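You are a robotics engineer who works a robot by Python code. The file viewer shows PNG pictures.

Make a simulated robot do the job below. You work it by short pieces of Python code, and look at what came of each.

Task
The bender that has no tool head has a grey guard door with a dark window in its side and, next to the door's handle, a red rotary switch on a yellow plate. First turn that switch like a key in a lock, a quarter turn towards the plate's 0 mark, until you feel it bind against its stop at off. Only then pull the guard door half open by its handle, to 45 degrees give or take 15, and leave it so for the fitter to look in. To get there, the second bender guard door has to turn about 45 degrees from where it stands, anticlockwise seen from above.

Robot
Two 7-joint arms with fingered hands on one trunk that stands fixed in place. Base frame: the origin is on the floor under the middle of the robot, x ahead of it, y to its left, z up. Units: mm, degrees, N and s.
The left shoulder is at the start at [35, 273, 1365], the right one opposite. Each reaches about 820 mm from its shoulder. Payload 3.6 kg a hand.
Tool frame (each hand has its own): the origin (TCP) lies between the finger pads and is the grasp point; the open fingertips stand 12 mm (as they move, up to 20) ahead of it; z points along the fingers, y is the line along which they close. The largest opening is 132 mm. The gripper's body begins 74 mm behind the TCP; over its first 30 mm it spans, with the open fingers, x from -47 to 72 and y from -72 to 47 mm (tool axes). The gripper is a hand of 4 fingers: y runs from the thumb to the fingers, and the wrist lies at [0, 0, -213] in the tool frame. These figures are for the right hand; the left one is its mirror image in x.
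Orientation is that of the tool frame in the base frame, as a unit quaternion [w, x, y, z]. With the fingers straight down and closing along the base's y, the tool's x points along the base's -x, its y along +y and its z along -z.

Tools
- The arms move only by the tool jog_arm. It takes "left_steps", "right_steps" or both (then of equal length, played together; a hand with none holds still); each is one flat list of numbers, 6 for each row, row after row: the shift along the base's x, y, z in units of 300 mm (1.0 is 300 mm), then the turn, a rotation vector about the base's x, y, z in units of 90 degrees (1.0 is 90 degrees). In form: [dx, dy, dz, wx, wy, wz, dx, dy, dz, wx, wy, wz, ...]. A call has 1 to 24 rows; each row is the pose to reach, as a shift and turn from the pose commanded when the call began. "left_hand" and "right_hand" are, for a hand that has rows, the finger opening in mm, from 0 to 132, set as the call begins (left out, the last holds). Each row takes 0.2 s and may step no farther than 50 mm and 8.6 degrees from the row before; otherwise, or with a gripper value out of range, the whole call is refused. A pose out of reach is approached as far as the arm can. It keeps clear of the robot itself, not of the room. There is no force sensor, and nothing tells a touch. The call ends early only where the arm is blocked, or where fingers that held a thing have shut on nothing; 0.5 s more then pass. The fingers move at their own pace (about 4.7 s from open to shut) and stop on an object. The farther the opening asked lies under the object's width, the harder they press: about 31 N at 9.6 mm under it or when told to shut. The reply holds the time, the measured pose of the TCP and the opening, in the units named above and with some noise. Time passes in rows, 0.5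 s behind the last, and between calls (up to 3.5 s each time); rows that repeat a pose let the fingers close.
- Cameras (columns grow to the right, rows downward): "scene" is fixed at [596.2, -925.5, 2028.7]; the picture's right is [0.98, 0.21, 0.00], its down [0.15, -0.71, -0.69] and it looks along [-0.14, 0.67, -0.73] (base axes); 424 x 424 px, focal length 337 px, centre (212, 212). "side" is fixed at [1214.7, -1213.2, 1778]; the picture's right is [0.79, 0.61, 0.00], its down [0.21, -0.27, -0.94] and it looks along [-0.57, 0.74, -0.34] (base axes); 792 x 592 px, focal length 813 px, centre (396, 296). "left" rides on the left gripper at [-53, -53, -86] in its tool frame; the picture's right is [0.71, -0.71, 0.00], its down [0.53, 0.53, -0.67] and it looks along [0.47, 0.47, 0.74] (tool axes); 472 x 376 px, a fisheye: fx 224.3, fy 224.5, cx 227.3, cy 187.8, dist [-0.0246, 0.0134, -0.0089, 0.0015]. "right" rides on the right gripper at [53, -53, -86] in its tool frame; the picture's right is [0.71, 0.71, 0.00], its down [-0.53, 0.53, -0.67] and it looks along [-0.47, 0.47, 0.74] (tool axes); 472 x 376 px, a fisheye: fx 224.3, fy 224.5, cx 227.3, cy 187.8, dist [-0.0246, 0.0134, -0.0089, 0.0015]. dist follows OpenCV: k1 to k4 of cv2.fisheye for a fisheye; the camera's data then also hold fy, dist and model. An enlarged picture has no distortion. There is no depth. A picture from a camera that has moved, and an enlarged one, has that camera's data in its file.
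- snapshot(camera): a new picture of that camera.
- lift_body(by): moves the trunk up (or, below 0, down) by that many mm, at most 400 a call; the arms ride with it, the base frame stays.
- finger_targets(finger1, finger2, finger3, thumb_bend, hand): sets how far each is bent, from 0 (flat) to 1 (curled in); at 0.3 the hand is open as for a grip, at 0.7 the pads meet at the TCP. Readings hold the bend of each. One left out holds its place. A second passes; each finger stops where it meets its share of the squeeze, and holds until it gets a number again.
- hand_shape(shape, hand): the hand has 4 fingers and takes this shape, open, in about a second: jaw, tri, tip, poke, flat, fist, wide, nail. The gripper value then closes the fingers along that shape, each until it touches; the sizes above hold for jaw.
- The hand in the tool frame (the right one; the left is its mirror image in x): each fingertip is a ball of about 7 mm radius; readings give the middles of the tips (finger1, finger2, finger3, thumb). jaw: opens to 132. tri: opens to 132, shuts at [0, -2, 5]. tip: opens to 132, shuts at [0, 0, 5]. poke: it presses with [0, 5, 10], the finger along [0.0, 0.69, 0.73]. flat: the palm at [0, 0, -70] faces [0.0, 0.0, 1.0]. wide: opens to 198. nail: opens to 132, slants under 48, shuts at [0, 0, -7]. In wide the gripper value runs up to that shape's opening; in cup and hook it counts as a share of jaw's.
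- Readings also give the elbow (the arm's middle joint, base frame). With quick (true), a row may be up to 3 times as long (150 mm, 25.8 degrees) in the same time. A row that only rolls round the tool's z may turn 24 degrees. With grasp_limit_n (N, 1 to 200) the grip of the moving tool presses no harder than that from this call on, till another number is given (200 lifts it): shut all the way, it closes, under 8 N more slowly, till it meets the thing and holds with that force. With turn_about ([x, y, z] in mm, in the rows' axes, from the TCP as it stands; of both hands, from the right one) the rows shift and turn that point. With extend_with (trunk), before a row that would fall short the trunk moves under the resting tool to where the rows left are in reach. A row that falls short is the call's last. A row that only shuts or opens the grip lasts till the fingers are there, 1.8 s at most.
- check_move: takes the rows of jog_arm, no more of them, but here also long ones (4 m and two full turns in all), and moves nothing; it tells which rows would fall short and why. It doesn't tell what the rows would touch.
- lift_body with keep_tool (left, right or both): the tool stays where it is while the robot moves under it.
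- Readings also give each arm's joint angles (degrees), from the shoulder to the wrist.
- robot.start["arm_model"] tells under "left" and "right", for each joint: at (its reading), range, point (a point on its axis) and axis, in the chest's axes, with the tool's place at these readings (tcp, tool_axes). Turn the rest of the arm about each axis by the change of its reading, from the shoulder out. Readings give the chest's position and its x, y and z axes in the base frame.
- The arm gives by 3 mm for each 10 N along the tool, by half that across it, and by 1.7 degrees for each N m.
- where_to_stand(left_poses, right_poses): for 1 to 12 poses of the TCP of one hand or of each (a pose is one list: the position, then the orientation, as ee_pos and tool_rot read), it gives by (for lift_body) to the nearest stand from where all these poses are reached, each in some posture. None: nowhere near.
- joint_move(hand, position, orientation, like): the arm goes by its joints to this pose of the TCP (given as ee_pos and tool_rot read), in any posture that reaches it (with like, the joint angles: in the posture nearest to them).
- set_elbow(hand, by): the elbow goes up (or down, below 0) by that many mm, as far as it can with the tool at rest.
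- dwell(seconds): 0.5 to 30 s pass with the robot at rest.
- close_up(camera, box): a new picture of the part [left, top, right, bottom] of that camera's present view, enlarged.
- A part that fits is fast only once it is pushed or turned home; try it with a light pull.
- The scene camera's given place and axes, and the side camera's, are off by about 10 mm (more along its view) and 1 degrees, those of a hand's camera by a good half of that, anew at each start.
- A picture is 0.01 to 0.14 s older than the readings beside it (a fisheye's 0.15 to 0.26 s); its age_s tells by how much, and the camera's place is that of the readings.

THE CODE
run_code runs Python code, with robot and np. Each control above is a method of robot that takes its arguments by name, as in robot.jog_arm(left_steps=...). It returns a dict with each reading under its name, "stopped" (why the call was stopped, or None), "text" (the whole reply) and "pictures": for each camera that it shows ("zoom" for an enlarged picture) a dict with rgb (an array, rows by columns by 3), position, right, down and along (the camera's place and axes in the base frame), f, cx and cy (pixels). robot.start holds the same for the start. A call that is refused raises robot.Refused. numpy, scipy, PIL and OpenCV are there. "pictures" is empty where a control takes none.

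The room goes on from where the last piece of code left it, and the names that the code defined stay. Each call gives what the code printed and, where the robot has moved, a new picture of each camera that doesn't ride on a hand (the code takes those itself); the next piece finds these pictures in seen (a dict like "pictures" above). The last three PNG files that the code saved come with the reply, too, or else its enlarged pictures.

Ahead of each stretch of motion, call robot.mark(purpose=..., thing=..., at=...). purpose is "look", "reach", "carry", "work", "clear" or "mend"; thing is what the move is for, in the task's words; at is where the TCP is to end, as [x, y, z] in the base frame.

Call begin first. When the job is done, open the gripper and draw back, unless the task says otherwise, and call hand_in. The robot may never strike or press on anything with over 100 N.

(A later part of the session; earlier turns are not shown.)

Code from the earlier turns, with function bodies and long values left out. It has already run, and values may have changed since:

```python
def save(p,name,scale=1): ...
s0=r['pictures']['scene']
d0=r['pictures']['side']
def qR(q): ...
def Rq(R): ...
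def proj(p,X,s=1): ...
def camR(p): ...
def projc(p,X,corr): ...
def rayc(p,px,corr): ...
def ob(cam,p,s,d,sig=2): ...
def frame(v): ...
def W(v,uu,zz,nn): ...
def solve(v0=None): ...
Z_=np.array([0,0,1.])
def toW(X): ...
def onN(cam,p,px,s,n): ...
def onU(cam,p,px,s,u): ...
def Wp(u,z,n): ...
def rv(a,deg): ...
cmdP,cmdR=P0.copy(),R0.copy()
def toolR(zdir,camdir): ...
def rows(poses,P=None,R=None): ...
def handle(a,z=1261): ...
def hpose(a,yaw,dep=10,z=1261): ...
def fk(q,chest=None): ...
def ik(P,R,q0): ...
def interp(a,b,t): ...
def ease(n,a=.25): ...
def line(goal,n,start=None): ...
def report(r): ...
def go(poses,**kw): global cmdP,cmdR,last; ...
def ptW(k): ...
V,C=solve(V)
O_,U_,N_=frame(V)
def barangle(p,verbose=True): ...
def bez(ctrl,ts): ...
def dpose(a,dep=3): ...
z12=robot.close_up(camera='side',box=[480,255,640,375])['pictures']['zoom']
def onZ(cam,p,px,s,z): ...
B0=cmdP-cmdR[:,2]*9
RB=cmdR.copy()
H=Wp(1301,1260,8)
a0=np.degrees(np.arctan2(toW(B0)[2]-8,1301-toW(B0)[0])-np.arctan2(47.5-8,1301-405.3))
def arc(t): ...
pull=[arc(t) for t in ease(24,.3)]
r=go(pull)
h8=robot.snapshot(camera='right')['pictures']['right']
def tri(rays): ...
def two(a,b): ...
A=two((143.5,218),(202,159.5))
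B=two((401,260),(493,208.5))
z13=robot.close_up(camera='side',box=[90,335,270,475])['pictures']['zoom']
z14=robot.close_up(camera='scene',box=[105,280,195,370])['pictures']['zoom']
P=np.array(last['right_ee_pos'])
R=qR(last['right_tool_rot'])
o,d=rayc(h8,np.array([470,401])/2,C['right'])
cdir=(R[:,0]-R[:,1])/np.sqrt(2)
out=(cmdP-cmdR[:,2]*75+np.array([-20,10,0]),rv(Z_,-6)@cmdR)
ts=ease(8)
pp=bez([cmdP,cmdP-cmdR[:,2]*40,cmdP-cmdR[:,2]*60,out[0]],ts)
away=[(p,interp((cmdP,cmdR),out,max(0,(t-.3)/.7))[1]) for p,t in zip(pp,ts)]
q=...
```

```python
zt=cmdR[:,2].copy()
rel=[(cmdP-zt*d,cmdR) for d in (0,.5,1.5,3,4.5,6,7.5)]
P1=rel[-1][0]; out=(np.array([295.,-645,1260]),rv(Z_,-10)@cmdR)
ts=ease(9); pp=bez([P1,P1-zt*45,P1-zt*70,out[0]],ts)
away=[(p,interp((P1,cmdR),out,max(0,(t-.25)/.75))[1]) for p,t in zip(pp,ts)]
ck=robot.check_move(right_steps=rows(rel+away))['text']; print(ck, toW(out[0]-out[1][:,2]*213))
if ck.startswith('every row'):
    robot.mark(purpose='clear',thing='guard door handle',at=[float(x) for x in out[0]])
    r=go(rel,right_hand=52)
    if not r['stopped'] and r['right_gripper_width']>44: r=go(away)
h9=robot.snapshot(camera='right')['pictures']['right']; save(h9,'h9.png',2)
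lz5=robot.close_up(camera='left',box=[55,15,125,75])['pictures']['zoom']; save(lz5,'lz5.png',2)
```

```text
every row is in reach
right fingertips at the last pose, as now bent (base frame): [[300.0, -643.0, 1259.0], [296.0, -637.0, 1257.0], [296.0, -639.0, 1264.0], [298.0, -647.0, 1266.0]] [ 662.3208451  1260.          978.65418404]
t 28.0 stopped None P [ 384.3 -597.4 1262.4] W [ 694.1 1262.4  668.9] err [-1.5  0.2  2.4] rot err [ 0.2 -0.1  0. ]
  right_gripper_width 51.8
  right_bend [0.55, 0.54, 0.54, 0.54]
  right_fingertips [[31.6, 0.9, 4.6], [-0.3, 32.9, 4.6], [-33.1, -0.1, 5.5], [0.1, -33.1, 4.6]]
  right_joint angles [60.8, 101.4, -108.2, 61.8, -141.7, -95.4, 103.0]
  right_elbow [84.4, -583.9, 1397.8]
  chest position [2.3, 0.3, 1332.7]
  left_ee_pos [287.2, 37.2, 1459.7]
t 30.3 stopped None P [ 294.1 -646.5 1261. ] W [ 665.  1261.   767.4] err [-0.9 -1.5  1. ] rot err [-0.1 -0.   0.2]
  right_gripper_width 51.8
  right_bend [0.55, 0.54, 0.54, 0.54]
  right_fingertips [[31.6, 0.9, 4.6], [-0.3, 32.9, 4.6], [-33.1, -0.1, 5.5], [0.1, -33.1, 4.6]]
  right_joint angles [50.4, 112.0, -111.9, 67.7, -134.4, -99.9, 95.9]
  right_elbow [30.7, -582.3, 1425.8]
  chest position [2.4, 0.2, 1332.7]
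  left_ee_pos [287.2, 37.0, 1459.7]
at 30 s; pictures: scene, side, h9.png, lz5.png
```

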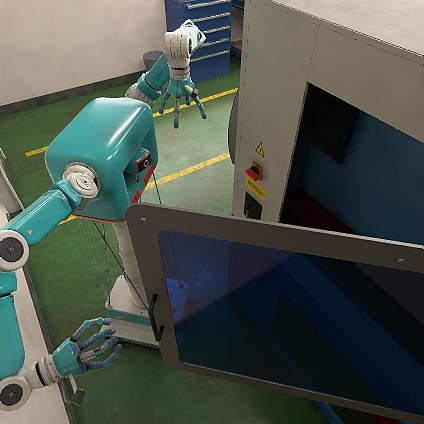

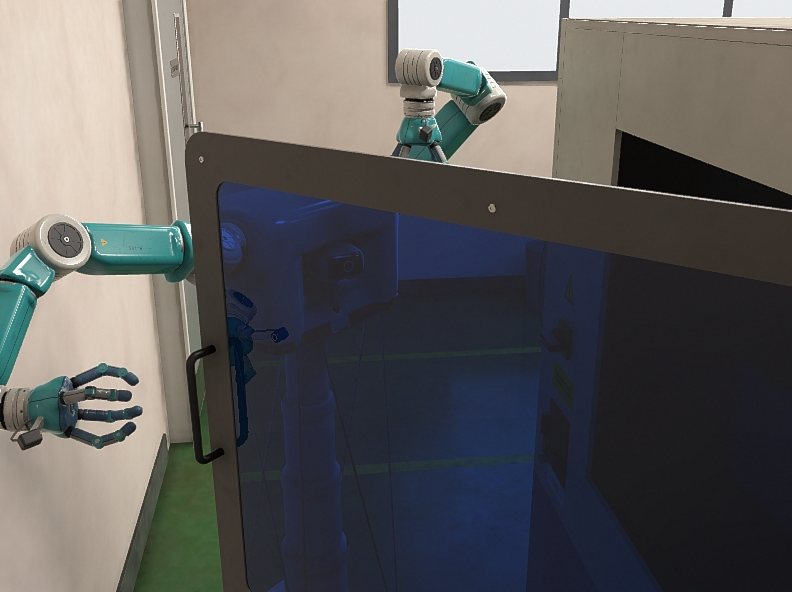

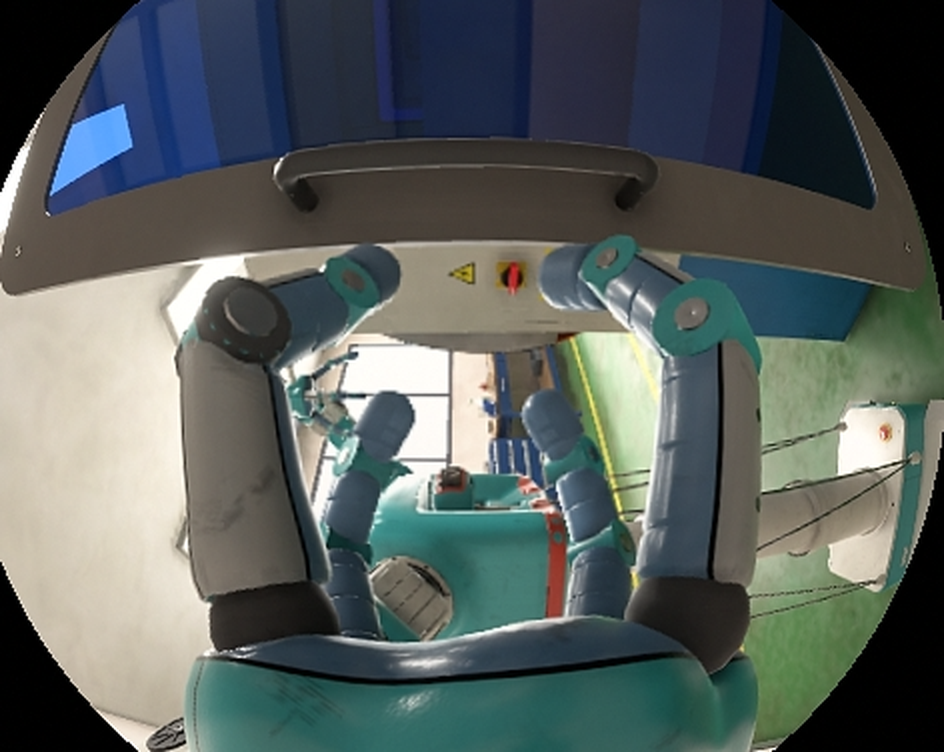

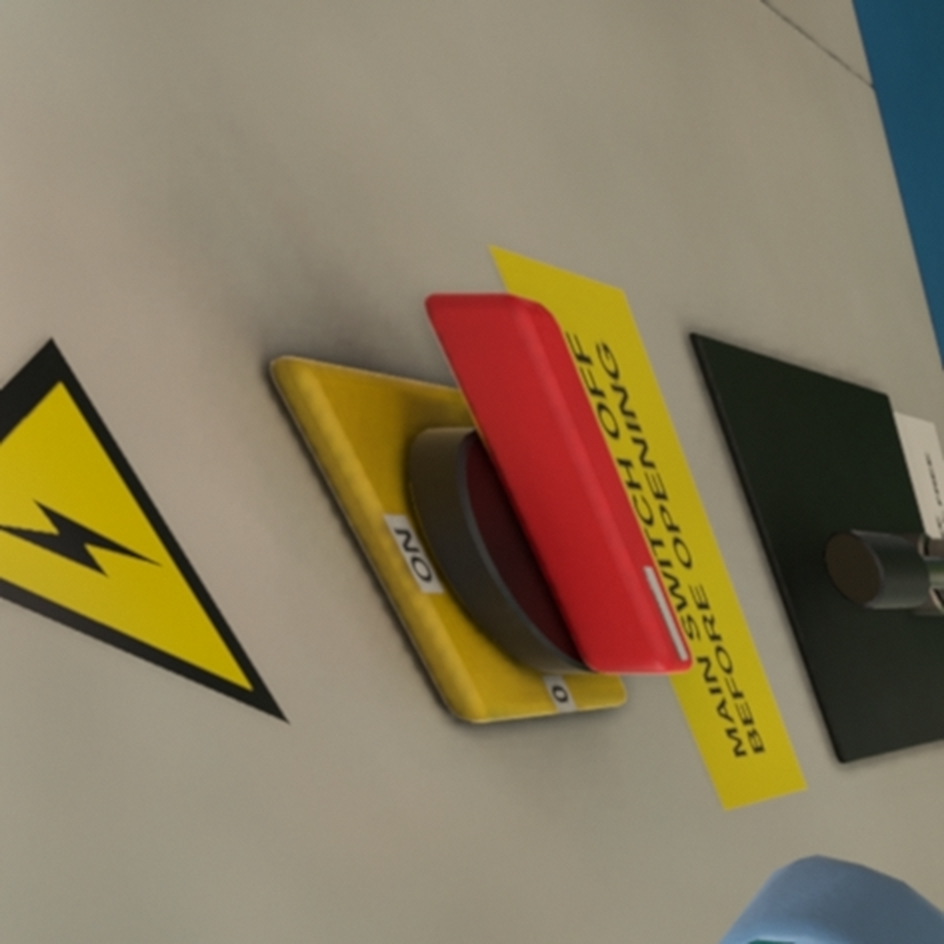

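Request:
hand_in()

```text
Handed in.
```

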